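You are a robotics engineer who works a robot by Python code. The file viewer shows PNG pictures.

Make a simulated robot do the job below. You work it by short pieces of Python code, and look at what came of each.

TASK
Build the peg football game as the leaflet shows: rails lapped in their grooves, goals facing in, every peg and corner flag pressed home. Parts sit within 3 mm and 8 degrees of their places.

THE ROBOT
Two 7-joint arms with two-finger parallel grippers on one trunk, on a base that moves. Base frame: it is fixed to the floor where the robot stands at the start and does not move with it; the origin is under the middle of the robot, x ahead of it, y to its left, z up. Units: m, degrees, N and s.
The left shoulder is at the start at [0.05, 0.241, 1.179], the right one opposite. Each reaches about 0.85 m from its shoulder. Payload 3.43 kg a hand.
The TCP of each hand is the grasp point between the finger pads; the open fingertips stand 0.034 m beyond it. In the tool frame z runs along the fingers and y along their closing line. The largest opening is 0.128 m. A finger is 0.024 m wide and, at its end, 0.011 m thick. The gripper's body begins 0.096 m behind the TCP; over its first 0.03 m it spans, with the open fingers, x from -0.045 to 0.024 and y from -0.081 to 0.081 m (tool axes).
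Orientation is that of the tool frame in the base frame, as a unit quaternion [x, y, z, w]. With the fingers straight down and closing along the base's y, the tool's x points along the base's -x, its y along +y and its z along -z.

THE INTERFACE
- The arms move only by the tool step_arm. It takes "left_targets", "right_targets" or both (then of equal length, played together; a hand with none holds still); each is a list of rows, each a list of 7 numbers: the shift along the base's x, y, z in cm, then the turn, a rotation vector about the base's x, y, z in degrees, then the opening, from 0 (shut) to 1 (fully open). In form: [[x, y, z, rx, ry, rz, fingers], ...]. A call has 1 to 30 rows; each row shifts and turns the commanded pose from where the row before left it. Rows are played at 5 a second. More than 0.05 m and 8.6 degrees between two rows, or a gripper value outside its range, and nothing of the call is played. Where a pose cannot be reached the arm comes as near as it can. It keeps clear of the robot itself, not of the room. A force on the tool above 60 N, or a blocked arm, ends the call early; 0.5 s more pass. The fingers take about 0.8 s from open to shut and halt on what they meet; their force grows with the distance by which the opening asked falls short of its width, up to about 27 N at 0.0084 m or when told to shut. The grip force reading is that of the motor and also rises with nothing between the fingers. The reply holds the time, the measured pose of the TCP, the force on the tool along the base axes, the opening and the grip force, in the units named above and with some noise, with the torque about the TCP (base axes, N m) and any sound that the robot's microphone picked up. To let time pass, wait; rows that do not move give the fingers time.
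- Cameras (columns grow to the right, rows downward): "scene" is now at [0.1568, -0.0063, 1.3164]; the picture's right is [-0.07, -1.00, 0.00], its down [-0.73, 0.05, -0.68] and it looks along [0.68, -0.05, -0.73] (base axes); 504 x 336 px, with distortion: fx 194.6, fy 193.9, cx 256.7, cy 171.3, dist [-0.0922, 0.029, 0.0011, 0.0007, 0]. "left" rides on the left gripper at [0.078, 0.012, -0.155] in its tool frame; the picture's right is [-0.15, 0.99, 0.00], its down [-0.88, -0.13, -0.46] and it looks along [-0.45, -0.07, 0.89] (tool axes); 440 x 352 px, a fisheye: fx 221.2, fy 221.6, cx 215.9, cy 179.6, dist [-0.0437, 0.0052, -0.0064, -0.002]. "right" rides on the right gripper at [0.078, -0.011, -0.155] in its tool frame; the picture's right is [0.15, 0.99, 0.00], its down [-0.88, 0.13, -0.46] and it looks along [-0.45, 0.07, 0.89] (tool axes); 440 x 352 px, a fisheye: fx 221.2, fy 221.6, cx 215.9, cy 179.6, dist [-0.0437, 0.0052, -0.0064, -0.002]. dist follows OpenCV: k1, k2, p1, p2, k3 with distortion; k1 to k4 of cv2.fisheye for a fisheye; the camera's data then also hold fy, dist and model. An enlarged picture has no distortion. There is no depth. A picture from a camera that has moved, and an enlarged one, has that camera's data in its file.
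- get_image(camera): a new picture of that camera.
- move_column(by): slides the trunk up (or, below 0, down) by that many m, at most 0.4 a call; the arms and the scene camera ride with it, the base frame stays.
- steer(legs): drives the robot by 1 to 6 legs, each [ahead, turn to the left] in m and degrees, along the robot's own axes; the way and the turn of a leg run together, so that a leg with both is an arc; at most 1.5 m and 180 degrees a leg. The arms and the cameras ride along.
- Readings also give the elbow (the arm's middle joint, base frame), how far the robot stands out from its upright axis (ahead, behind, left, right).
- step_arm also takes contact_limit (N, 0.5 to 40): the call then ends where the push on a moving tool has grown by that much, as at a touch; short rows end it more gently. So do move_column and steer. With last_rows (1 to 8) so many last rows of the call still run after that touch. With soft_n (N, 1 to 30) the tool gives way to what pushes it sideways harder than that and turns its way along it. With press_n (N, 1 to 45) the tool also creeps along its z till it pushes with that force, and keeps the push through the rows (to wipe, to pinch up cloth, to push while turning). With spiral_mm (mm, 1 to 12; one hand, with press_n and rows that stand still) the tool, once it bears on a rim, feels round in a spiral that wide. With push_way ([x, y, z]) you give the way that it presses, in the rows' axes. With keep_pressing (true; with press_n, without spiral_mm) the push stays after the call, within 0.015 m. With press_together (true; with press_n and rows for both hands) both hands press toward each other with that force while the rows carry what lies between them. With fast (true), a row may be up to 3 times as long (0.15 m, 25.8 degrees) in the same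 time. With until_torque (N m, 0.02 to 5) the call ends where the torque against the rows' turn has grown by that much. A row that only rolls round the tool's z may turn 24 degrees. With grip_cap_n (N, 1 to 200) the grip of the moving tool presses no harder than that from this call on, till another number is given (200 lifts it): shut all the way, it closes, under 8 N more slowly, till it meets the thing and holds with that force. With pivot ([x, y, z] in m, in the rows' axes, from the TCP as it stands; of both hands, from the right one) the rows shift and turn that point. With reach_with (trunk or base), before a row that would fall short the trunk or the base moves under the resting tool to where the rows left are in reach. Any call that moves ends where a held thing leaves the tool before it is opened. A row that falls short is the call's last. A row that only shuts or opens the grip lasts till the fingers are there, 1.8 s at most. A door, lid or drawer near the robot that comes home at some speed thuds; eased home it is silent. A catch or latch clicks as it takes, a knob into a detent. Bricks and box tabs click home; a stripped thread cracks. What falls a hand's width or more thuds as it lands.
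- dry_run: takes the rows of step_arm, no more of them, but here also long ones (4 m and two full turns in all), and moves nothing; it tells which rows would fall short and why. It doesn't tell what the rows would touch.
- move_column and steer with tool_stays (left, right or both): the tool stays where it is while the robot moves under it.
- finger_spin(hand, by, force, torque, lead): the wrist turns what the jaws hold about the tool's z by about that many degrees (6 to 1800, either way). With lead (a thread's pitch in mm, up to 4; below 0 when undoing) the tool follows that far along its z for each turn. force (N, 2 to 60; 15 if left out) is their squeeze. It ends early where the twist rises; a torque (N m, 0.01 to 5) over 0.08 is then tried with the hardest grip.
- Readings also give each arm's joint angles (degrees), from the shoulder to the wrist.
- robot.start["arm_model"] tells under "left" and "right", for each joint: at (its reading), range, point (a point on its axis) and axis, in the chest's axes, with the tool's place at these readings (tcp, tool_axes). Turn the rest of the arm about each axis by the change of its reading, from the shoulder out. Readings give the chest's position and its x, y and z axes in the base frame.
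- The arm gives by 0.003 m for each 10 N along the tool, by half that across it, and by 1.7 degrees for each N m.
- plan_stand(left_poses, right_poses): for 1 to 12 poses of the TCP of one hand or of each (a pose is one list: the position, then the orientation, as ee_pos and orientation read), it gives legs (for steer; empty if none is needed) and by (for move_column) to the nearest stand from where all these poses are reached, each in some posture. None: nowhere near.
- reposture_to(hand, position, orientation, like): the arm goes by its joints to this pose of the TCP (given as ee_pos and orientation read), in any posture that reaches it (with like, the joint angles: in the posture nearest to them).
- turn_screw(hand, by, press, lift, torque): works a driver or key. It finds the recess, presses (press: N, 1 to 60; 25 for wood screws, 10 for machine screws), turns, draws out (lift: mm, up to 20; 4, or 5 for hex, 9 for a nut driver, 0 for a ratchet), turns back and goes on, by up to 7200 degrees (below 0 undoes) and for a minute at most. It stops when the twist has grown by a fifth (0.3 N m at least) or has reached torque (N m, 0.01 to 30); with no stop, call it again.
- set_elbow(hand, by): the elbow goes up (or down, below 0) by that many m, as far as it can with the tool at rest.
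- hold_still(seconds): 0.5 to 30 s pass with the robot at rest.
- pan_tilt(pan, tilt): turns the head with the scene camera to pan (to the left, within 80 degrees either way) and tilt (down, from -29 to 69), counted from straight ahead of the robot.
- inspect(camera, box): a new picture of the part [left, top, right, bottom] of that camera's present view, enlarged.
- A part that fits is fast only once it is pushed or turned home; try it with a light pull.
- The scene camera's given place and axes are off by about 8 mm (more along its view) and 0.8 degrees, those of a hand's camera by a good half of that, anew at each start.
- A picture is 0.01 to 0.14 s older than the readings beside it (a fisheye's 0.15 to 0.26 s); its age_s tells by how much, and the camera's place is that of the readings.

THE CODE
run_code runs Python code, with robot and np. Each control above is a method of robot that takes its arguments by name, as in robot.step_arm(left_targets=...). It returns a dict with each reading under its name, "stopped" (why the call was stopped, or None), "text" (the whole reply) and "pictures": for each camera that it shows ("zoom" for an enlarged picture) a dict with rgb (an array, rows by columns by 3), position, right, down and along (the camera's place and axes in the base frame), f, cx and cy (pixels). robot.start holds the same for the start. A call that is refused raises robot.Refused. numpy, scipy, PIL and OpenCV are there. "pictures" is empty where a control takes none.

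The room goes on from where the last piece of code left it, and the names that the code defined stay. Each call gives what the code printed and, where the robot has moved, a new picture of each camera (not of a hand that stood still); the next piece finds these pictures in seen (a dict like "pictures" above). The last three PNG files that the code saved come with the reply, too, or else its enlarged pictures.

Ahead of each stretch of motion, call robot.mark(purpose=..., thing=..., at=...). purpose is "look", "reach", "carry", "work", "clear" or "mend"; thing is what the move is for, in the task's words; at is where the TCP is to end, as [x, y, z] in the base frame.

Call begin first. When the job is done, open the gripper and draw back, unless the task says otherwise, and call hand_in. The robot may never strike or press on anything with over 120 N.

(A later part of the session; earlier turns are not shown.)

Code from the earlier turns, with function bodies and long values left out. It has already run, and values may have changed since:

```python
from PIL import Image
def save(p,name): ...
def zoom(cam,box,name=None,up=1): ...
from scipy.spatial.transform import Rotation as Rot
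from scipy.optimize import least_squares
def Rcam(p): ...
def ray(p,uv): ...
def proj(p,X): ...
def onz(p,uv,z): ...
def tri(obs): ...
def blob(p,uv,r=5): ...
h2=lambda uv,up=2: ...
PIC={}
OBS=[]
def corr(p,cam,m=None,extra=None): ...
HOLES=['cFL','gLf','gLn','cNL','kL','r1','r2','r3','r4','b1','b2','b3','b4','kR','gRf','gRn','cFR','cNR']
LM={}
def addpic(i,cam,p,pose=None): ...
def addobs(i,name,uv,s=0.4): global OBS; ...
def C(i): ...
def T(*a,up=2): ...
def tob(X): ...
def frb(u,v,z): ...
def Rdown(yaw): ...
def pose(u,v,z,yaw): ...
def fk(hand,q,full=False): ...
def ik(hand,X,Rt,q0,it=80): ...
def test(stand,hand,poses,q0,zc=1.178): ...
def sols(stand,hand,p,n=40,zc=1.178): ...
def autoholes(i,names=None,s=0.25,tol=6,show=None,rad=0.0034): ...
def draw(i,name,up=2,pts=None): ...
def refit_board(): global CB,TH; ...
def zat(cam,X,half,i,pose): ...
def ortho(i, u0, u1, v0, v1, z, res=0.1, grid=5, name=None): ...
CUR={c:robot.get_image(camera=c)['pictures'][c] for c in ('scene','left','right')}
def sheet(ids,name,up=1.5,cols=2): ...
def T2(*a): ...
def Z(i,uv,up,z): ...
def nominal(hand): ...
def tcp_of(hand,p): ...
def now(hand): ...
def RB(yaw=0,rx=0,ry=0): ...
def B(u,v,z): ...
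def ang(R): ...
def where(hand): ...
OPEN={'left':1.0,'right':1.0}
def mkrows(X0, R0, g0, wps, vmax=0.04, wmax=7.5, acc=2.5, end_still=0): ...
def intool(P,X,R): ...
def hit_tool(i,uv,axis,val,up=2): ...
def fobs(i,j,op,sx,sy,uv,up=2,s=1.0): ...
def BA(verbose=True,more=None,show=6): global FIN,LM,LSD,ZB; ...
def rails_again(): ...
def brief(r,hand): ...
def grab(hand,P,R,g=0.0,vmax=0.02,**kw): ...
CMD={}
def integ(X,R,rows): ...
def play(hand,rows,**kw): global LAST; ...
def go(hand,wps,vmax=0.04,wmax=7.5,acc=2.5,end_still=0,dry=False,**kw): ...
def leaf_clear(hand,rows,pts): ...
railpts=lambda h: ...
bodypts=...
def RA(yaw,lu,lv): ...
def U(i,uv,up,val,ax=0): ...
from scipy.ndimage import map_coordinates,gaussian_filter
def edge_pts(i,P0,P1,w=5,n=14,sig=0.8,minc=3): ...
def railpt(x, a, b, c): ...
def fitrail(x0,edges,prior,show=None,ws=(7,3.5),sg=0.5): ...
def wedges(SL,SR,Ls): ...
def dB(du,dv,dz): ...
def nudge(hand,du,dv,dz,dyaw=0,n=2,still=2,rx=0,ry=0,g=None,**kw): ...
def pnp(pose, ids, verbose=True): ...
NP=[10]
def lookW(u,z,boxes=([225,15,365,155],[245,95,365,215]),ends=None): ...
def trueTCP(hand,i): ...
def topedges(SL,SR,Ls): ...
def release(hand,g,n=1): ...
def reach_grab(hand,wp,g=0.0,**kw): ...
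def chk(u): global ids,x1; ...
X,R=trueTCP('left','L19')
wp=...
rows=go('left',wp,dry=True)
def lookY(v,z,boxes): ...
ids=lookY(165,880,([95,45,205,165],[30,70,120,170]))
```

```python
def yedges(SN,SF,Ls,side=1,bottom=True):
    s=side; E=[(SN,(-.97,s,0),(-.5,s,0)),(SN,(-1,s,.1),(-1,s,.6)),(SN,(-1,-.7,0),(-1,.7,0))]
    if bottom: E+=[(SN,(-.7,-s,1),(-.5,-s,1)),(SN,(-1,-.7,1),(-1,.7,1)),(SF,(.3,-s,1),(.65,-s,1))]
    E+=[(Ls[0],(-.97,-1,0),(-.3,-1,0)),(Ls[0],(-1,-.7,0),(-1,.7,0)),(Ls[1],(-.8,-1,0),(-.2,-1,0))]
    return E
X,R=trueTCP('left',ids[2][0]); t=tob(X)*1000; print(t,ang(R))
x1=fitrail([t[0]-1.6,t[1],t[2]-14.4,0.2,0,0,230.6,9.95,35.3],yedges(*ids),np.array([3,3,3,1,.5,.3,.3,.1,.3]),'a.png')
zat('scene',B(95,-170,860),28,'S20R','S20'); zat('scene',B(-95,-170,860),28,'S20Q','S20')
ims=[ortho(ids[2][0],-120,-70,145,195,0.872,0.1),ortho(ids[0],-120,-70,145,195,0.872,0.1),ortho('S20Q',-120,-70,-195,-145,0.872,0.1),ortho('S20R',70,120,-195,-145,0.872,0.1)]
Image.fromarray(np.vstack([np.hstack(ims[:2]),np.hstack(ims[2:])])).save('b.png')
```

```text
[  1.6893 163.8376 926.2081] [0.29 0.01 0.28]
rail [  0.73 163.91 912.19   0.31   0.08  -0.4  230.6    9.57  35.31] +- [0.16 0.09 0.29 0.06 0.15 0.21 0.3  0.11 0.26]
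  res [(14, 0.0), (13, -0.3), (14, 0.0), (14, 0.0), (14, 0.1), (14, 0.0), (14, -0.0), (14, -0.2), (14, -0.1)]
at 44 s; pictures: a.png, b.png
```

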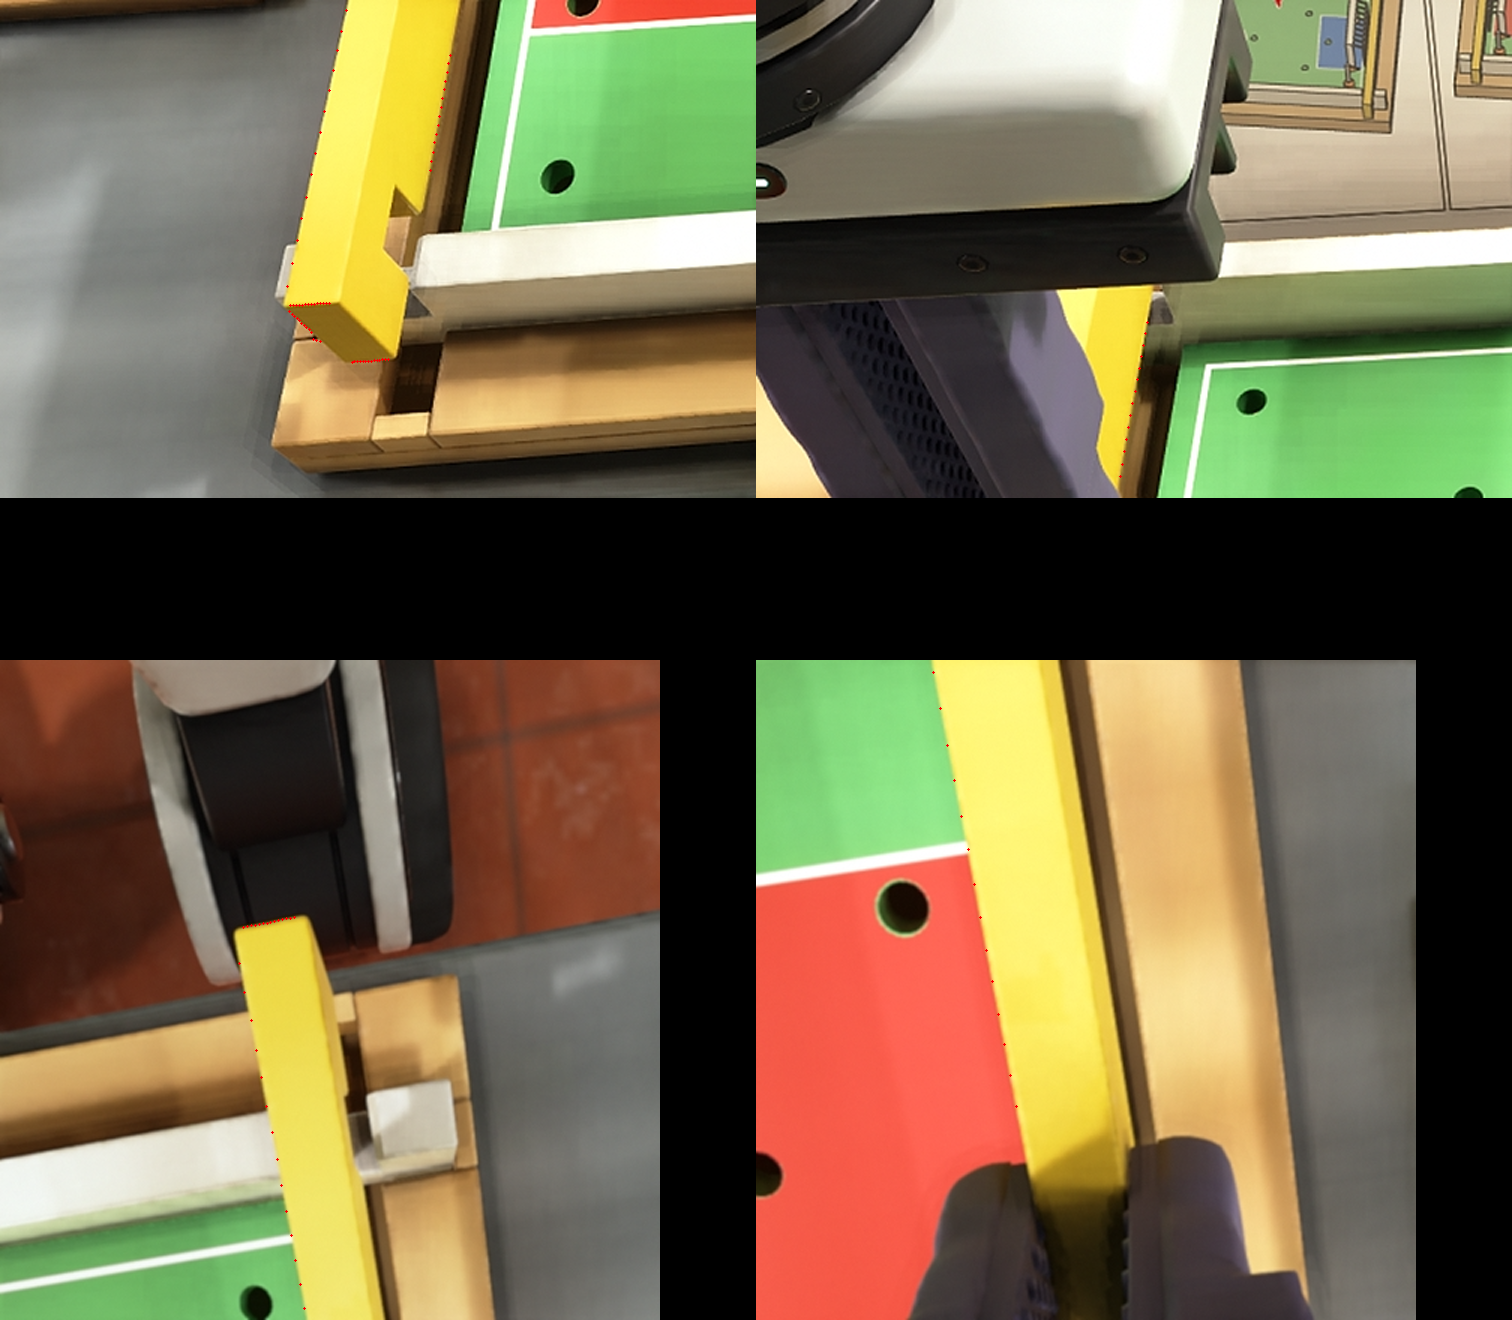

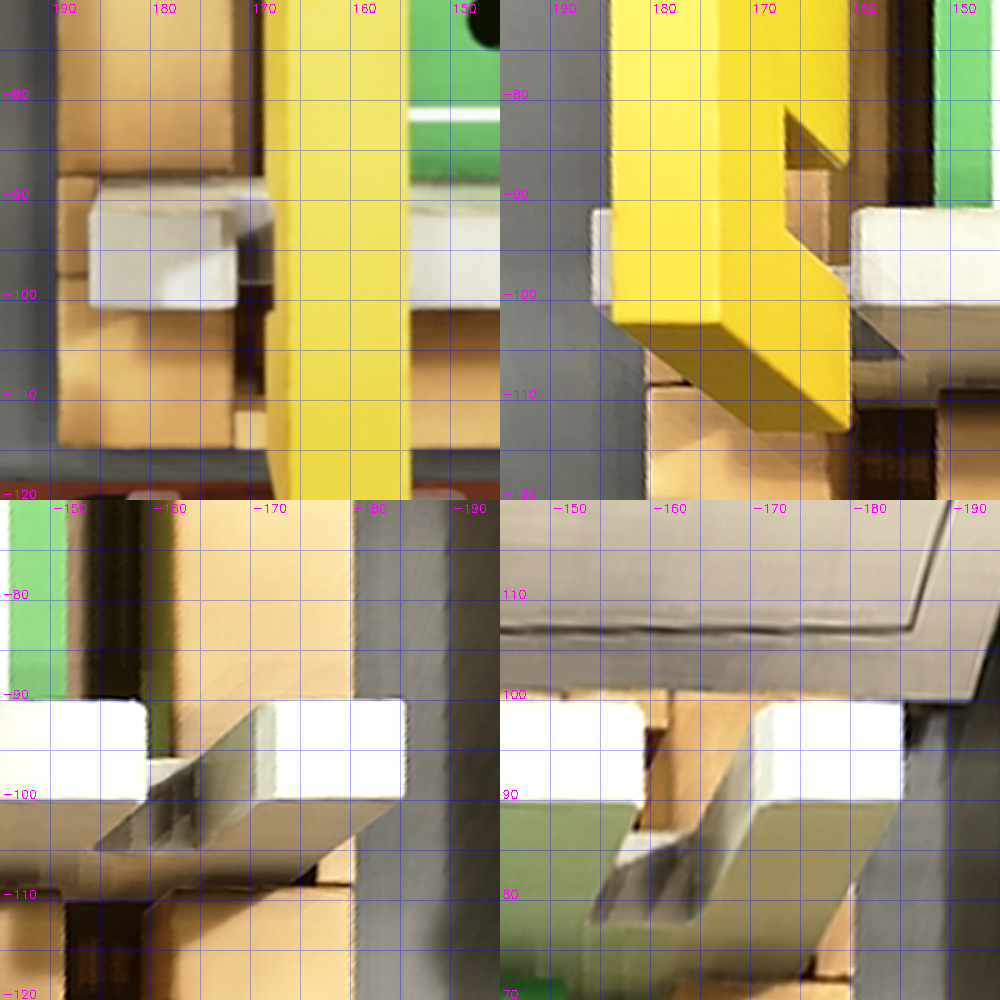

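```python
rows=[[*map(float,dB(-0.9,1.6,-0.5)*100),0,0,-0.3,0],[0,0,-0.05,0,0,0,0]]+[[0,0,-0.4,0,0,0,0]]*4+[[0]*7]*1
r=play('left',rows,contact_limit=5)
def chkY(v,boxes,side=1,bottom=True,off=(-0.9,14.1),show=None):
    global ids,x1
    ids=lookY(v,865,boxes); X,R=trueTCP('left',ids[2][0]); t=tob(X)*1000; print(t,ang(R))
    x1=fitrail([t[0]+off[0],t[1],t[2]-off[1],ang(R)[0],0,0,231,9.8,35.3],yedges(*ids,side=side,bottom=bottom),np.array([2,2,2,1,.5,.3,.1,.1,.3]),show)
BL=([95,45,205,165],[30,70,120,170])
chkY(165,BL); sheet(ids[:2],'a.png')
```

```text
left t 45.6 [  0.34 165.85 910.3 ] [-0.17  0.11  0.24] F [-0.1, 0.6, 0.5] T [0.01, 0.01, -0.01] open 0.009 grip 27.0 q [88, 43, -94, 118, -94, 86, -105] | stop: None []
  meas-cmd [-0.36 -0.95  1.3 ] [0.13 0.11 0.24]
S21 15 extra [ 0.61 -0.41 -0.11  0.02  0.04  0.  ] rms 0.29
L21 10 extra [ 0.78 -0.39  0.77  0.02  0.02  0.03] rms 0.41
[  0.4142 166.7052 909.4046] [-0.19  0.09  0.27]
rail [ -0.33 166.87 895.21  -0.14   0.13  -0.01 231.     9.77  35.34] +- [0.07 0.08 0.27 0.05 0.15 0.17 0.1  0.08 0.26]
  res [(14, -0.1), (14, -0.2), (14, -0.1), (14, -0.1), (14, -0.1), (14, 0.1), (14, 0.1), (14, -0.0), (14, -0.0)]
at 46 s; pictures: scene, left, a.png
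```

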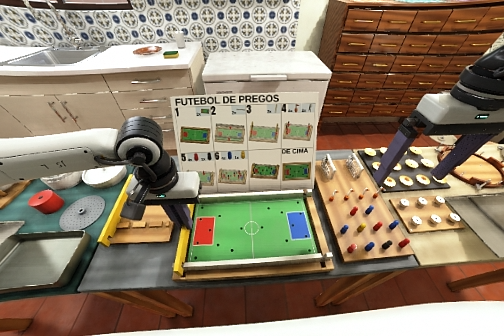

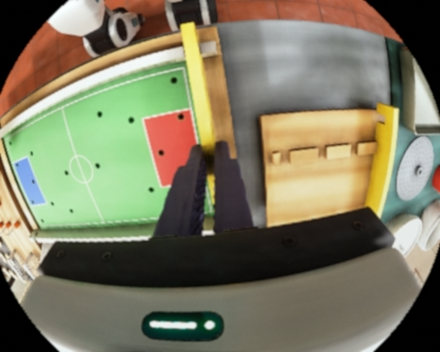

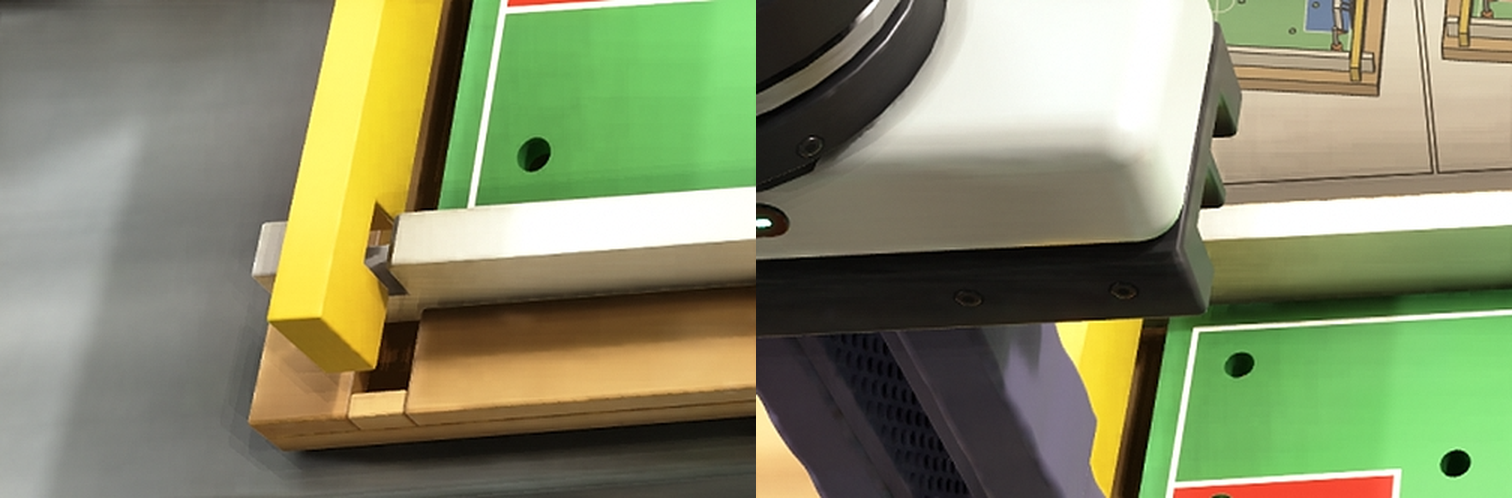

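```python
rows=[[*map(float,dB(0.2,-1.3,-0.5)*100),0,0,0.1,0],[0,0,-0.05,0,0,0,0]]+[[0,0,-0.3,0,0,0,0]]*6+[[0,0,-0.2,0,0,0,0]]*4
r=play('left',rows,contact_limit=6)
chkY(165,BL,bottom=False); sheet(ids[:2],'a.png')
```

```text
left t 48.5 [  1.01 164.34 886.81] [-0.19 -0.03  0.25] F [0.6, 0.1, 1.0] T [-0.03, 0.06, 0.05] open 0.009 grip 26.9 q [86, 43, -96, 118, -97, 84, -105] | stop: stopped in row 12 (left hand): the force on the tool changed by as much as was asked; the commanded pose now lies on the row's line, as far along as the tool got ["stopped in row 12 (left hand): the force on the tool changed by as much as was asked; the commanded pose now lies on the row's line, as far along as the tool got"]
  (command re-read)
S22 15 extra [ 0.6  -0.32 -0.21  0.01  0.04 -0.  ] rms 0.29
L22 7 extra [ 0.47 -1.05  0.2   0.02  0.02 -0.  ] rms 0.33
[  0.2037 165.0155 886.1307] [-0.18 -0.05  0.27]
rail [ -0.53 165.2  872.67  -0.03  -0.    -0.07 231.     9.73  35.3 ] +- [0.07 0.11 0.53 0.08 0.28 0.31 0.1  0.1  0.3 ]
  res [(14, 0.1), (13, -0.1), (14, -0.0), (14, -0.0), (14, -0.1), (14, -0.0)]
at 48 s; pictures: scene, left, a.png
```

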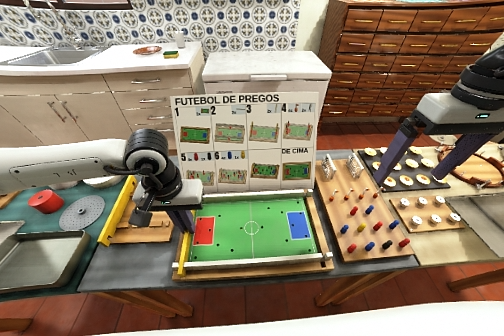

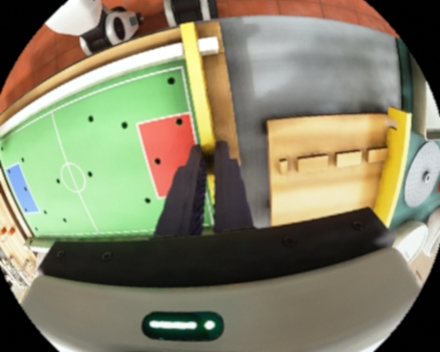

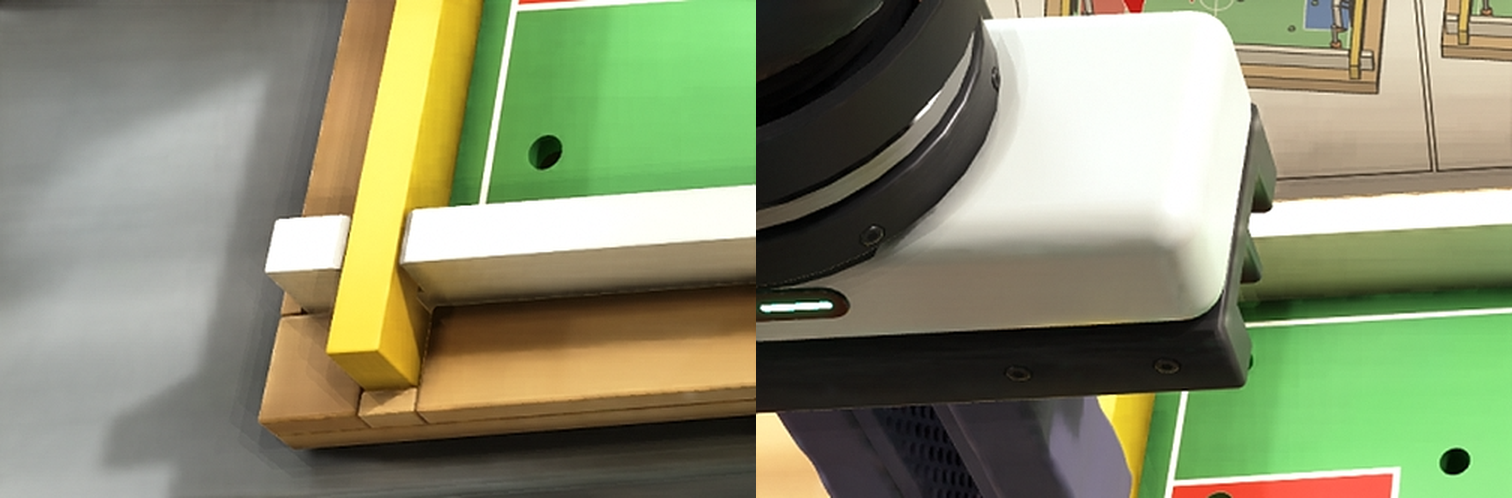

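```python
robot.mark(purpose='clear',thing='first yellow end rail',at=list(B(0,165,940)))
r=play('left',release('left',0.25))
CMD['left']=(B(0.6,164.8,887.0),RA(-0.15,0,0.2))
robot.mark(purpose='reach',thing='second yellow end rail',at=list(B(85,390,881)))
wp=[(B(0.6,164.8,945),RB(0),0.25,0.025,0.03),(B(84.6,389.8,945),RB(0),0.25,0.03),(B(84.6,389.8,880.5),RB(0),0.25,0,0.025)]
r=reach_grab('left',wp)
CUR['scene']=robot.get_image(camera='scene')['pictures']['scene']; now('right')
addpic('S23','scene',zoom('scene',[168,185,338,285]),'S23'); autoholes('S23'); pnp('S23',['S23'])
addpic('S23g','scene',zoom('scene',[312,145,376,187],'a.png',2),'S23')
addpic('R23h','right',zoom('right',[305,85,385,175]),'R23'); print(autoholes('R23h')); pnp('R23',['R23h'])
addpic('R23g','right',zoom('right',[175,185,250,255],'b.png',2),'R23')
addpic('R23f','right',zoom('right',[195,140,268,200],'c.png',2),'R23'); NP[0]=23
```

```text
left t 49.2 [  0.85 164.35 886.68] [-0.19 -0.05  0.25] F [-0.1, -0.1, -0.4] T [0.01, -0.03, 0.03] open 0.032 grip 0.1 q [86, 43, -96, 118, -97, 84, -105] | stop: None []
  meas-cmd [-0.17  0.02 -0.14] [ 0.   -0.02  0.  ]
left t 52.8 [ 85.09 389.6  883.2 ] [ 0.15 -0.15 -0.03] F [0.6, -0.2, 1.1] T [0.03, 0.01, 0.0] open 0.0088 grip 27.1 q [83, 64, -92, 94, -94, 82, -150] | stop: None []
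  meas-cmd [ 0.49 -0.2   2.7 ] [ 0.15 -0.15 -0.03]
S23 16 extra [ 0.66 -0.5  -0.18  0.01  0.04  0.  ] rms 0.39
{'r1': array([0.1, 0. ]), 'r3': array([ 0.5, -0.1]), 'r4': array([ 0. , -0.1]), 'b1': array([ 1. , -0.3]), 'b2': array([ 0.5, -0.2]), 'b3': array([-0.1, -0.1]), 'b4': array([ 0.5, -0.5]), 'kR': array([ 0.2, -0.3]), 'gRf': array([-0.2, -0.3]), 'gRn': array([ 0.3, -0.5]), 'cNR': array([ 0.3, -0.8])}
R23 11 extra [ 0.27 -0.02  0.81 -0.04  0.02 -0.04] rms 0.43
at 53 s; pictures: scene, left, a.png, b.png, c.png
```

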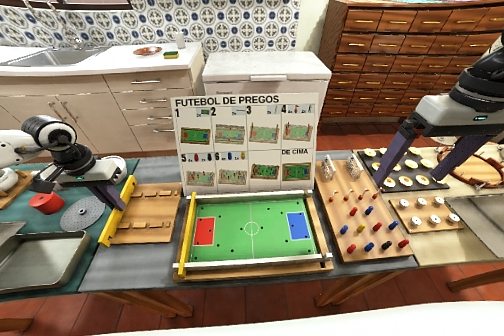

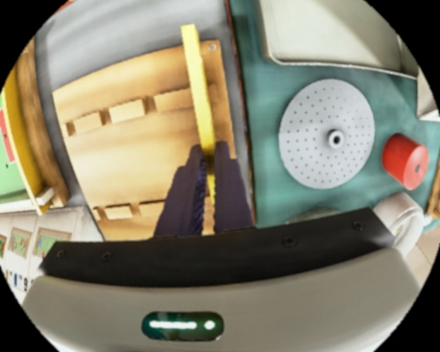

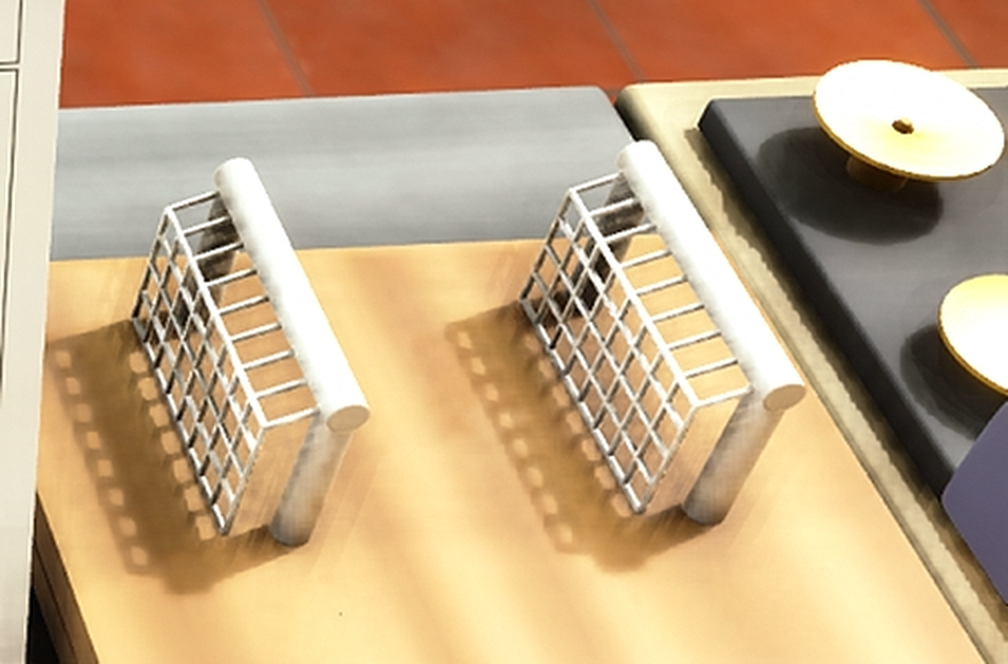

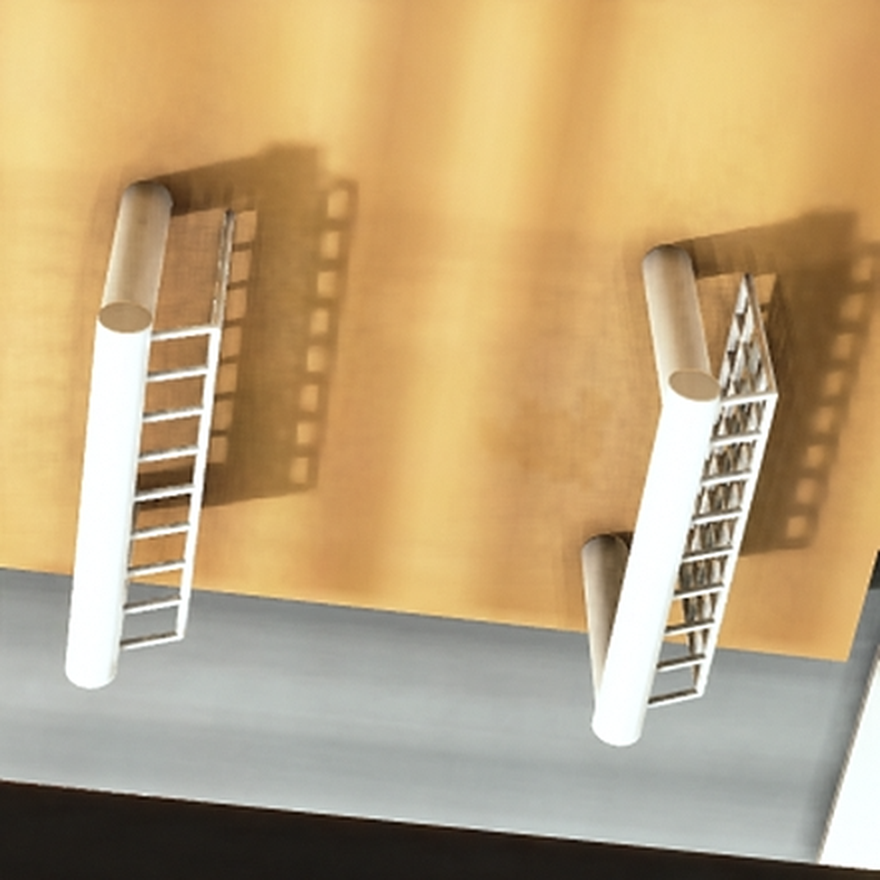

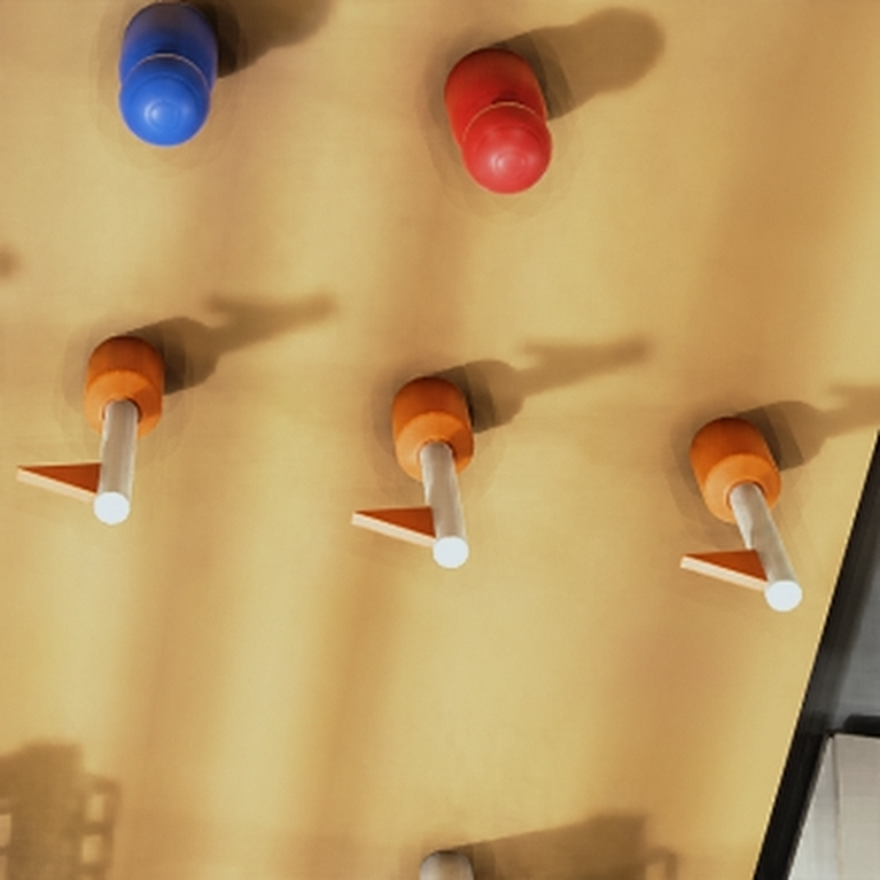

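```python
for n,a,b in (('G1 near',(347,418),(693,386)),('G1 far',(234,171),(617,731)),('G2 near',(784,397),(125,318)),('G2 far',(637,154),(91,673)),('G1 base',(290,535),(667,262)),('G2 base',(705,513),(147,197)),
  ('G1 net tn',(264,425),(774,396)),('G1 net tf',(168,209),(702,695)),('G2 net tn',(694,404),(217,330)),('G2 net tf',(571,190),(181,637)),('G1 net bn',(224,532),(748,274))):
    print(n,*T2(('S23g',a,2),('R23g',b,2)))
FL={}
for n,a,b in (('F1',(187,40),(739,255)),('F2',(314,33),(529,226)),('F3',(441,26),(314,199)),('F4',(564,20),(96,169))):
    FL[n],e=T2(('S1p',a,2),('R1g',b,2)); print(n,FL[n],e)
print('pennant tip',*T2(('S1p',(217,51),2),('R1g',(675,234),2)),'body top',*T2(('S1p',(159,93),2),('R1g',(714,188),2)))
PG={}
for n,a,b in (('redA',(342,489),(722,288)),('blueA',(493,480),(535,257)),('black',(645,469),(349,228)),('redB',(792,459),(157,195)),('blueB',(276,331),(666,493)),('yellow',(418,323),(494,468)),('redC',(556,315),(321,440)),('blueC',(694,305),(142,413)),('redD',(351,187),(459,650)),('blueD',(481,179),(295,627))):
    PG[n],e=T2(('S1p',a,2),('R1p',b,2)); print(n,PG[n],e)
print('rack corners',*T2(('S1p',(272,611),2),('R1p',(804,195),2)),*T2(('S1p',(859,567),2),('R1p',(87,74),2)))
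def cpose(u,v,z,yaw): return list(B(u,v,z))+list(RB(yaw).as_quat())
CH=np.array([0.2671,-0.2032,1.1785]); RC=Rot.from_euler('z',6.66,degrees=True).as_matrix()
def ikb(hand,u,v,z,yaw,q0): 
    q,e=ik(hand,RC.T@(B(u,v,z)-CH),RC.T@RB(yaw).as_matrix(),q0); return q.round(0),round(e,4),(tob(CH+RC@fk(hand,q,True)[2][3])*1000).round(0)
q0=[85,50,-95,90,-90,85,-60]
for p in ((170,-265,990,-90),(170,-265,900,-90),(170,-355,900,-90),(0,141,900,-90),(0,-141,900,-90),(0,-141,900,-180)): print(p,*ikb('right',*p,q0))
print(*ikb('right',0,-141,900,-270,[90,40,-100,120,-93,81,160]))
```

```text
G1 near [ 158.1 -275.   884.2] [0.3 0.3]
G1 far [ 234.5 -274.8  885.7] [0.6 0.6]
G2 near [ 158.  -370.4  884.1] [0.4 0.4]
G2 far [ 234.9 -370.3  885.2] [0.7 0.7]
G1 base [ 161.5 -276.   842.2] [0.5 0.5]
G2 base [ 161.7 -371.7  841.9] [0.3 0.3]
G1 net tn [ 161.9 -259.8  878.9] [0.3 0.3]
G1 net tf [ 229.6 -259.6  879.3] [0.6 0.6]
G2 net tn [ 162.9 -355.3  877.8] [0.3 0.3]
G2 net tf [ 230.5 -355.3  878.5] [0.5 0.5]
G1 net bn [ 161.8 -260.9  843.3] [0. 0.]
F1 [  76.7 -245.9  891.3] [0.4 0.4]
F2 [  76.7 -294.1  891. ] [0.2 0.2]
F3 [  76.9 -342.6  890.9] [0.2 0.2]
F4 [  77.6 -391.3  889.2] [0. 0.]
pennant tip [  76.8 -259.5  883.7] [0.7 0.7] body top [  76.8 -245.7  856.9] [0. 0.]
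redA [ -80.6 -245.6  869.9] [0.1 0.1]
blueA [ -80.7 -294.2  868.6] [0.2 0.2]
black [ -80.7 -342.1  869.8] [0.1 0.1]
redB [ -80.8 -390.4  869.2] [0.2 0.2]
blueB [ -28.3 -245.9  869.2] [0.3 0.3]
yellow [ -28.3 -294.3  869.2] [0. 0.]
redC [ -28.6 -341.9  868.9] [0.2 0.2]
blueC [ -28.4 -390.3  868.9] [0.4 0.4]
redD [  23.9 -294.   869.3] [0.2 0.2]
blueD [  24.1 -342.2  868.9] [0.2 0.2]
rack corners [-105.9 -222.8  843.1] [0.2 0.2] [-105.5 -414.   841.2] [0.3 0.3]
(170, -265, 990, -90) [ 101.   41. -100.   76.  -81.   90.  -55.] 0.0 [ -88. -420. 1224.]
(170, -265, 900, -90) [ 89.  41. -96.  76. -89.  83. -55.] 0.0 [ -84. -421. 1171.]
(170, -355, 900, -90) [ 88.  49. -94.  72. -90.  84. -67.] 0.0 [-112. -453. 1168.]
(0, 141, 900, -90) [ 91. -11. -99.  77. -87.  81.  -2.] 0.0 [ -31. -154. 1181.]
(0, -141, 900, -90) [ 91.  42. -99. 118. -94.  82. -13.] 0.0 [ -88. -425. 1179.]
(0, -141, 900, -180) [ 91.  42. -99. 118. -94.  82.  77.] 0.0 [ -88. -425. 1179.]
[ 88.  42. -96. 118. -95.  84. 166.] 0.0001 [ -89. -427. 1167.]
at 53 s; pictures: none, as the robot has not moved
```

```python
qa=np.array(LAST['right_joint angles']); print(qa)
for tgt in ((110,-350,1050,-70),):
    qb,e,el=ikb('right',*tgt,[95,55,-92,95,-85,90,-80]); print(qb,e,el)
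    for t in np.linspace(0,1,9):
        x,R,P,A=fk('right',qa+t*(qb-qa),True); print((tob(CH+RC@x)*1000).round(0),ang(Rot.from_matrix(RC@R)),(tob(CH+RC@P[3])*1000).round(0))
```

```text
[ -17.6  123.2   23.7  115.3  -60.1   79.5 -145.5]
[ 112.   57. -101.   87.  -79.   98.  -80.] 0.0 [-157. -482. 1243.]
[  -6. -333. 1060.] [ 0.32 -0.03 -0.07] [-260. -488. 1341.]
[ -10. -395. 1067.] [-19.57   3.57   3.74] [-307. -513. 1311.]
[ -16. -430. 1053.] [-35.39   5.82   9.27] [-333. -531. 1267.]
[ -11. -438. 1029.] [-46.18   6.47  15.21] [-334. -541. 1220.]
[   6. -422. 1006.] [-52.62   5.29  19.84] [-311. -543. 1182.]
[  31. -393.  994.] [-56.57   2.71  21.46] [-271. -537. 1162.]
[  59. -364.  997.] [-59.94   0.02  18.79] [-225. -525. 1166.]
[  87. -348. 1016.] [-64.07  -1.1   11.36] [-183. -506. 1195.]
[ 111. -352. 1055.] [-70.07   0.38  -0.32] [-157. -481. 1244.]
at 53 s; pictures: none, as the robot has not moved
```

```python
qb,e,el=ikb('right',140,-340,1040,-90,[95,55,-92,95,-85,90,-60]); print(qb)
robot.mark(purpose='reach',thing='first goal',at=list(B(196,-275,900)))
r=robot.reposture_to(hand='right',position=[float(x) for x in B(140,-340,1040)],orientation=[float(x) for x in RB(-90).as_quat()],like=[float(x) for x in qb]); brief(r,'right'); brief(r,'left')
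CMD['right']=(B(140,-340,1040),RB(-90))
CMD['left']=(B(84.9,390,882.3),RA(0.1,-0.1,0))
wp=[(B(84.9,390,945),RB(0),0,0.012,0.02),(B(0,300,950),RB(0),0,0.05),(B(0,-165.2,948),RB(0),0,0.02,0.045),(B(0,-165.2,925),RB(0),0,0,0.012)]
rows=go('left',wp,dry=True); print(leaf_clear('left',rows,railpts(.116)),leaf_clear('left',rows,bodypts))
```

```text
[ 109.   52. -102.   80.  -79.   96.  -62.]
right t 57.6 [ 140.85 -342.87 1038.79] [-90.11  -0.1   -0.01] F [0.6, -0.1, 0.0] T [-0.01, 0.03, 0.01] open 0.1278 grip 0.0 q [111, 51, -105, 79, -78, 95, -63] | stop: None []
left t 57.6 [ 85.1  389.53 883.17] [ 0.14 -0.11 -0.05] F [0.2, 0.2, -0.3] T [-0.01, -0.02, -0.05] open 0.0088 grip 27.4 q [85, 64, -94, 94, -93, 82, -150] | stop: None []
20 rows left hand would fall short: row 18 (row 18: the arm would meet the robot's body; short by 0.01 m and 0.0 degrees; no clear posture reaches the last pose from here; it does with the tool turned by [-15.0, -2.0, 0.0] degrees about the base axes; with reach_with the robot looks for a place from which the rows are in reach)
35.94413032882084 121.90279848063852
at 58 s; pictures: scene, right
```

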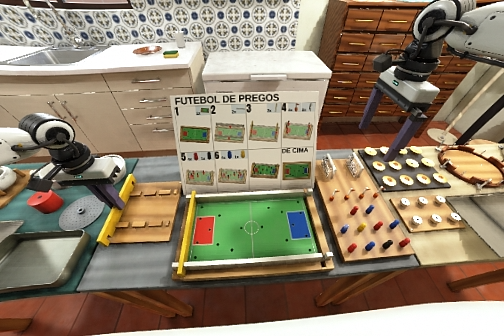

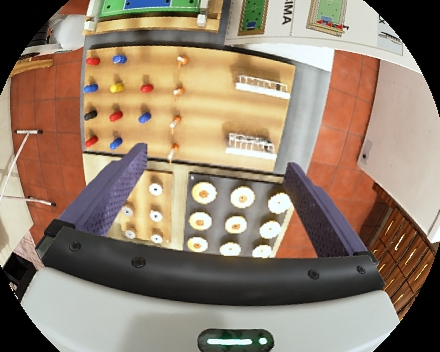

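```python
def probe(hand,pts):
    X,R=CMD[hand]; rows=[]
    for u,v,z,yaw in pts:
        P=B(u,v,z); dy=(yaw-ang(R)[0]+180)%360-180
        rows.append([*map(float,(P-X)*100),0,0,float(dy),OPEN[hand]]); X=P; R=RB(yaw)
    return robot.dry_run(**{hand+'_targets':rows})['text']
for v in (-145,-155,-165): print('L',v,probe('left',[(0,300,950,0),(0,v,948,0),(0,v,886,0)])[:150])
for u in (-72,0,72):
  for v in (141,160,175,190): print('R',u,v,probe('right',[(0,-200,960,-90),(u,v,960,-90),(u,v,895,-90)])[:150])
print(probe('right',[(196,-370,960,-90),(196,-370,895,-90),(196,-370,960,-90),(50,-250,960,-180),(0,-141,960,-270),(0,-141,895,-270)]))
```

```text
L -145 every row is in reach
L -155 every row is in reach
L -165 left hand would fall short: row 2, 3 (row 2: the arm would meet the robot's body; short by 0.006 m and 0.0 degrees; no clear posture reaches the last 
R -72 141 every row is in reach
R -72 160 every row is in reach
R -72 175 every row is in reach
R -72 190 right hand would fall short: row 2, 3 (row 2: the arm would meet the robot's body; short by 0.012 m and 0.0 degrees; no clear posture reaches the last
R 0 141 every row is in reach
R 0 160 every row is in reach
R 0 175 every row is in reach
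R 0 190 right hand would fall short: row 2, 3 (row 2: the arm would meet the robot's body; short by 0.012 m and 0.0 degrees; no clear posture reaches the last
R 72 141 every row is in reach
R 72 160 every row is in reach
R 72 175 right hand would fall short: row 2, 3 (row 2: the arm would meet the robot's body; short by 0.017 m and 0.0 degrees; no clear posture reaches the last
R 72 190 right hand would fall short: row 2, 3 (row 2: the arm would meet the robot's body; short by 0.031 m and 0.0 degrees; no clear posture reaches the last
every row is in reach
at 58 s; pictures: scene
```

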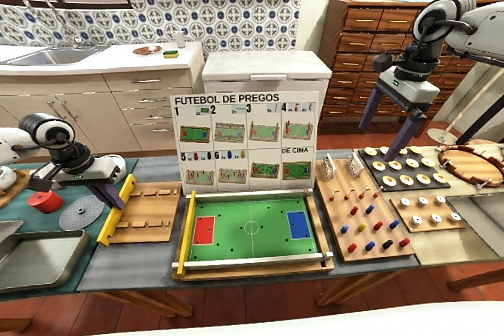

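```python
wp=[(B(84.9,390,945),RB(0),0,0.012,0.02),(B(5,300,950),RB(0),0,0.05),(B(5.5,-151,940),RB(2),0,0,0.045)]
rows=go('left',wp,dry=True); print(leaf_clear('left',rows,railpts(.116)))
robot.mark(purpose='carry',thing='second yellow end rail, to the right groove',at=list(B(0,-165.2,887)))
r=go('left',wp)
r=robot.steer(legs=[[0,-2.0]]); brief(r,'left'); brief(r,'right'); print(r['robot x, y, heading'])
CMD['left']=now('left'); CMD['right']=now('right')
print(probe('left',[(0,-168,940,0),(0,-168,884,0)])[:150])
BR=([235,35,345,155],[300,55,400,165])
ids=lookY(-165,890,BR); sheet(ids[:2],'a.png'); sheet(ids[2],'b.png')
```

```text
18 rows every row is in reach
38.82036292446551
left t 61.7 [   6.44 -153.64  938.67] [2.04 0.35 0.13] F [0.1, 1.1, 0.7] T [-0.03, -0.01, -0.04] open 0.0088 grip 26.9 q [91, -17, -91, 68, -89, 89, -93] | stop: None []
  meas-cmd [ 0.94 -2.64 -1.33] [0.04 0.35 0.13]
left t 62.6 [   1.74 -166.88  937.48] [0.07 0.21 0.08] F [0.6, -0.4, -0.5] T [-0.01, 0.0, 0.0] open 0.0088 grip 27.0 q [91, -17, -91, 68, -89, 89, -93] | stop: None []
right t 62.6 [ 127.61 -360.42 1039.31] [-92.05  -0.19  -0.03] F [0.4, -0.4, 0.0] T [-0.02, 0.03, 0.0] open 0.1278 grip 0.1 q [111, 51, -104, 79, -78, 95, -63] | stop: None []
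[0.2696, -0.202, 5.0]
every row is in reach
S24 13 extra [ 0.81 -0.58 -0.3   0.01  0.04 -0.03] rms 0.99
L24 14 extra [-1.51 -0.88 -0.4  -0.04 -0.02  0.1 ] rms 0.84
at 63 s; pictures: scene, right, left, a.png, b.png
```

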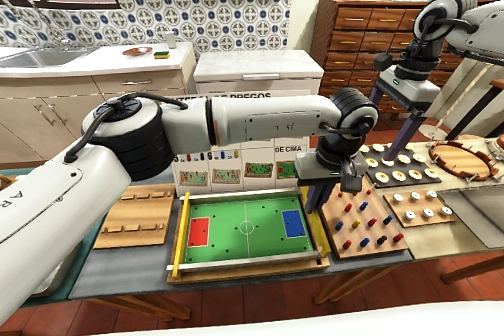

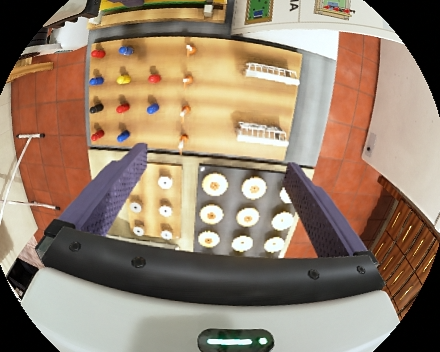

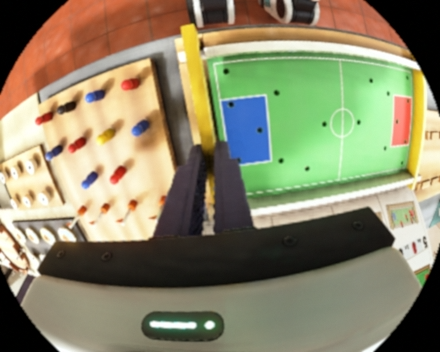

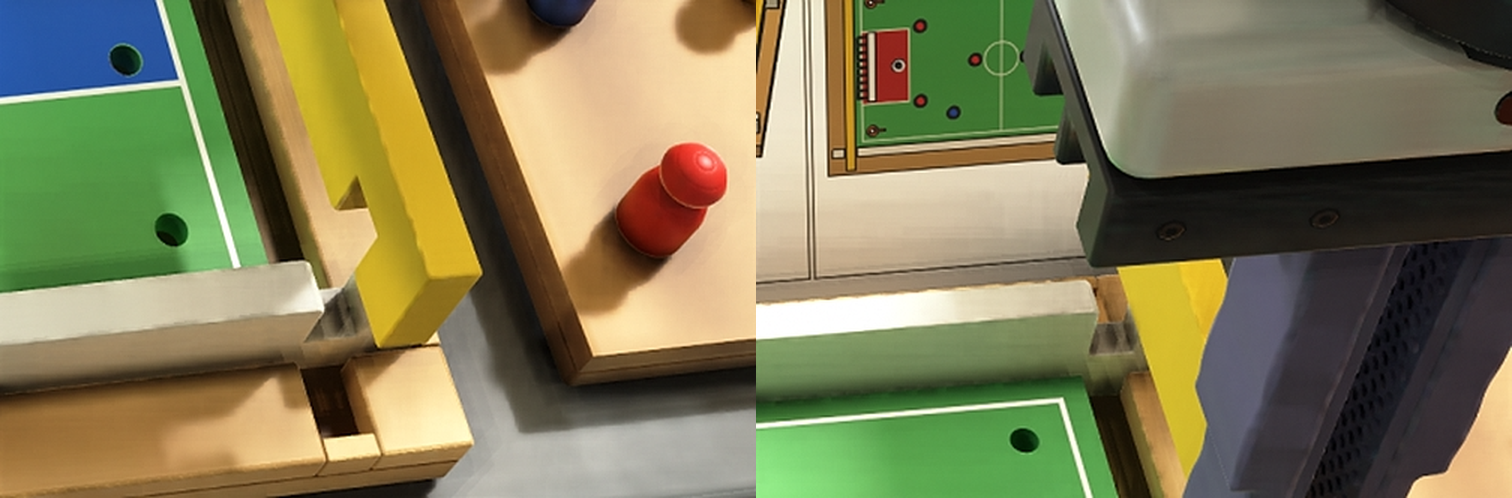

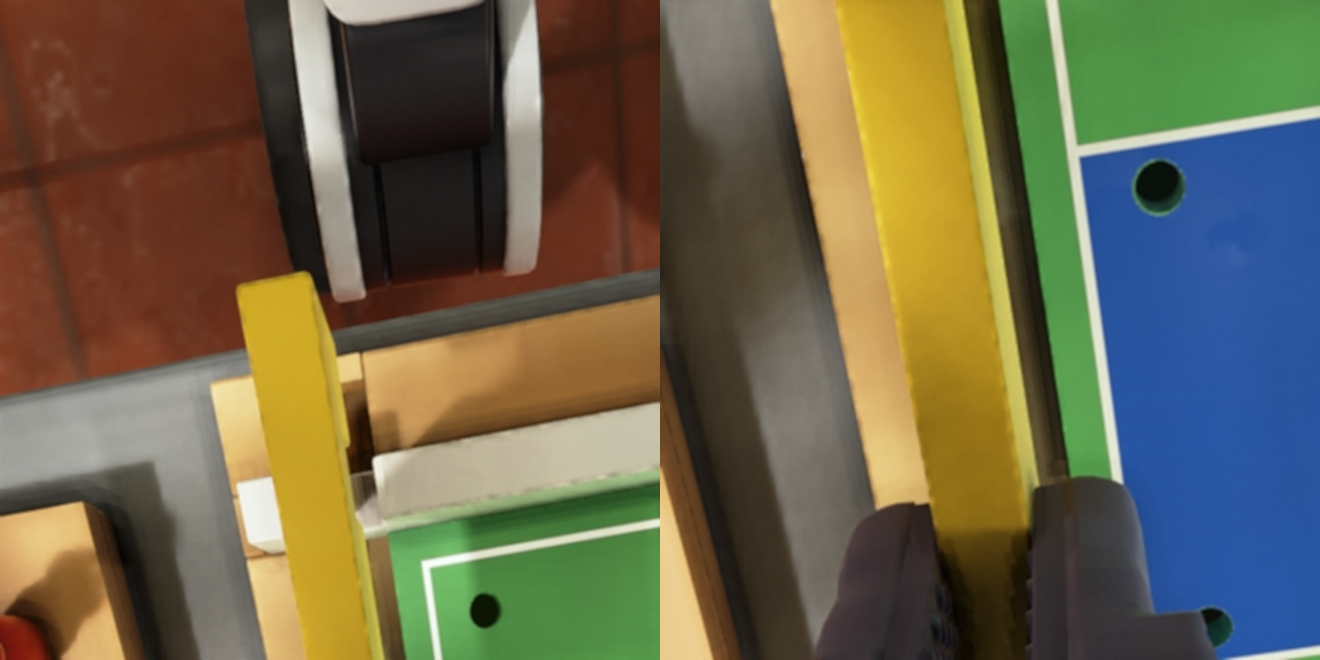

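```python
def rim(i,Pc,r0=0.0035,w=0.0013,n=36,im=None):
    q=C(i); im=gaussian_filter(PIC[i][1]['rgb'].astype(float),(.6,.6,0)) if im is None else im; H,W=im.shape[:2]
    c=np.array(Pc,float); a=np.linspace(0,2*np.pi,n,endpoint=False); D=np.c_[np.cos(a),np.sin(a),0*a]
    for it,ww in enumerate((w*1.6,w*0.7)):
        s=np.linspace(r0-ww,r0+ww,33); uv=proj(q,(c+s[None,:,None]*D[:,None,:]).reshape(-1,3))
        if uv.min()<1 or uv[:,0].max()>W-2 or uv[:,1].max()>H-2: return None
        pr=np.stack([map_coordinates(im[...,k],[uv[:,1],uv[:,0]],order=1) for k in range(3)],1).reshape(n,-1,3)
        g=np.gradient(pr.sum(2),axis=1); j=g.argmax(1); gm=g.max(1)
        m=np.clip(g-0.6*gm[:,None],0,None)*(np.abs(s[None]-s[j][:,None])<0.0007); rr=(m@s)/np.maximum(m.sum(1),1e-9)
        ok=(gm>0.25*np.median(gm))&(j>0)&(j<32)&(m.sum(1)>0)
        if ok.sum()<n*0.6: return None
        P=rr[ok,None]*D[ok,:2]*1000
        f=least_squares(lambda x:np.linalg.norm(P-x[:2],axis=1)-x[2],[0,0,r0*1000],loss='cauchy',f_scale=0.1); c=c+np.r_[f.x[:2]/1000,0]
    good=(np.abs(f.fun)<0.2).sum()/n; con=np.median(pr[:,-1].sum(1)-pr[:,0].sum(1))
    return c,f.x[2],good,con
FILLED=set()
def rimholes(i,names=None,verbose=False):
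    global OBS
    OBS=[o for o in OBS if not(o[0]==i and o[1] in HOLES)]; im=gaussian_filter(PIC[i][1]['rgb'].astype(float),(.6,.6,0)); got={}; q=C(i)
    for k in names or HOLES:
        if k in FILLED: continue
        if ((LM[k]-q['position'])@q['along'])<0.05: continue
        x=rim(i,LM[k],im=im)
        if x is None or x[2]<0.8 or x[3]<45 or not 3.1<x[1]<3.9: continue
        addobs(i,k,proj(q,x[0])[0],max(0.2,0.05e-3*q['f']/((LM[k]-q['position'])@q['along']))); got[k]=(*((tob(x[0])-tob(LM[k]))[:2]*1000).round(2).tolist(),round(x[1],2))
    if verbose: print(i,got)
    return got
for i in ('S24','L24h0','L24h1'): rimholes(i,verbose=True)
pnp('S24',['S24']); pnp('L24',['L24h0','L24h1'])
def autoholes(i,**kw): return rimholes(i)
X,R=trueTCP('left',ids[2][0]); t=tob(X)*1000; print(t,ang(R))
x1=fitrail([t[0]+0.5,t[1],t[2]-13.6,ang(R)[0],0,0,231,9.8,35.3],yedges(*ids,side=-1),np.array([2,2,2,1,.5,.3,.1,.1,.3]),'a.png')
```

```text
S24 {'cFL': (-0.02, 0.08, np.float64(3.4)), 'gLn': (0.03, 0.05, np.float64(3.3)), 'cNL': (0.01, -0.02, np.float64(3.37)), 'kL': (-0.0, 0.12, np.float64(3.19)), 'r1': (-0.04, -0.02, np.float64(3.38)), 'r2': (0.03, -0.02, np.float64(3.38)), 'r3': (0.05, 0.03, np.float64(3.35)), 'r4': (0.17, 0.01, np.float64(3.36)), 'b1': (-0.04, -0.04, np.float64(3.4)), 'b2': (0.06, -0.02, np.float64(3.4)), 'b3': (0.13, -0.1, np.float64(3.32)), 'b4': (0.09, -0.13, np.float64(3.38)), 'kR': (0.21, -0.03, np.float64(3.13)), 'gRf': (0.27, 0.07, np.float64(3.16)), 'cNR': (0.12, -0.25, np.float64(3.43))}
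L24h0 {'r3': (-0.04, 0.07, np.float64(3.3)), 'b2': (0.03, 0.1, np.float64(3.29)), 'b4': (0.17, 0.08, np.float64(3.33)), 'kR': (0.24, 0.08, np.float64(3.2))}
L24h1 {'cFL': (-0.42, -0.27, np.float64(3.25)), 'gLf': (-0.23, -0.13, np.float64(3.13)), 'gLn': (-0.05, 0.06, np.float64(3.2)), 'kL': (-0.21, -0.05, np.float64(3.15)), 'r1': (-0.25, -0.13, np.float64(3.21)), 'r2': (-0.12, 0.02, np.float64(3.28)), 'r3': (-0.09, 0.06, np.float64(3.22)), 'r4': (-0.11, 0.07, np.float64(3.12)), 'b1': (-0.01, 0.12, np.float64(3.28)), 'b2': (-0.05, 0.11, np.float64(3.21))}
S24 15 extra [ 0.71 -0.29 -0.1   0.02  0.05  0.  ] rms 0.29
L24 14 extra [-1.75 -1.17 -0.44 -0.08 -0.01  0.16] rms 0.65
[   0.4558 -168.461   937.4162] [-0.07  0.3   0.14]
rail [   1.97 -168.26  924.39   -0.13    0.52    2.34  231.      9.84   35.63] +- [0.07 0.16 0.61 0.1  0.31 0.45 0.1  0.12 0.61]
  res [None, None, (14, 0.3), (14, -0.1), (14, -0.7), (14, 0.1), (14, -0.0), (14, -0.0), (14, 0.1)]
at 63 s; pictures: a.png
```

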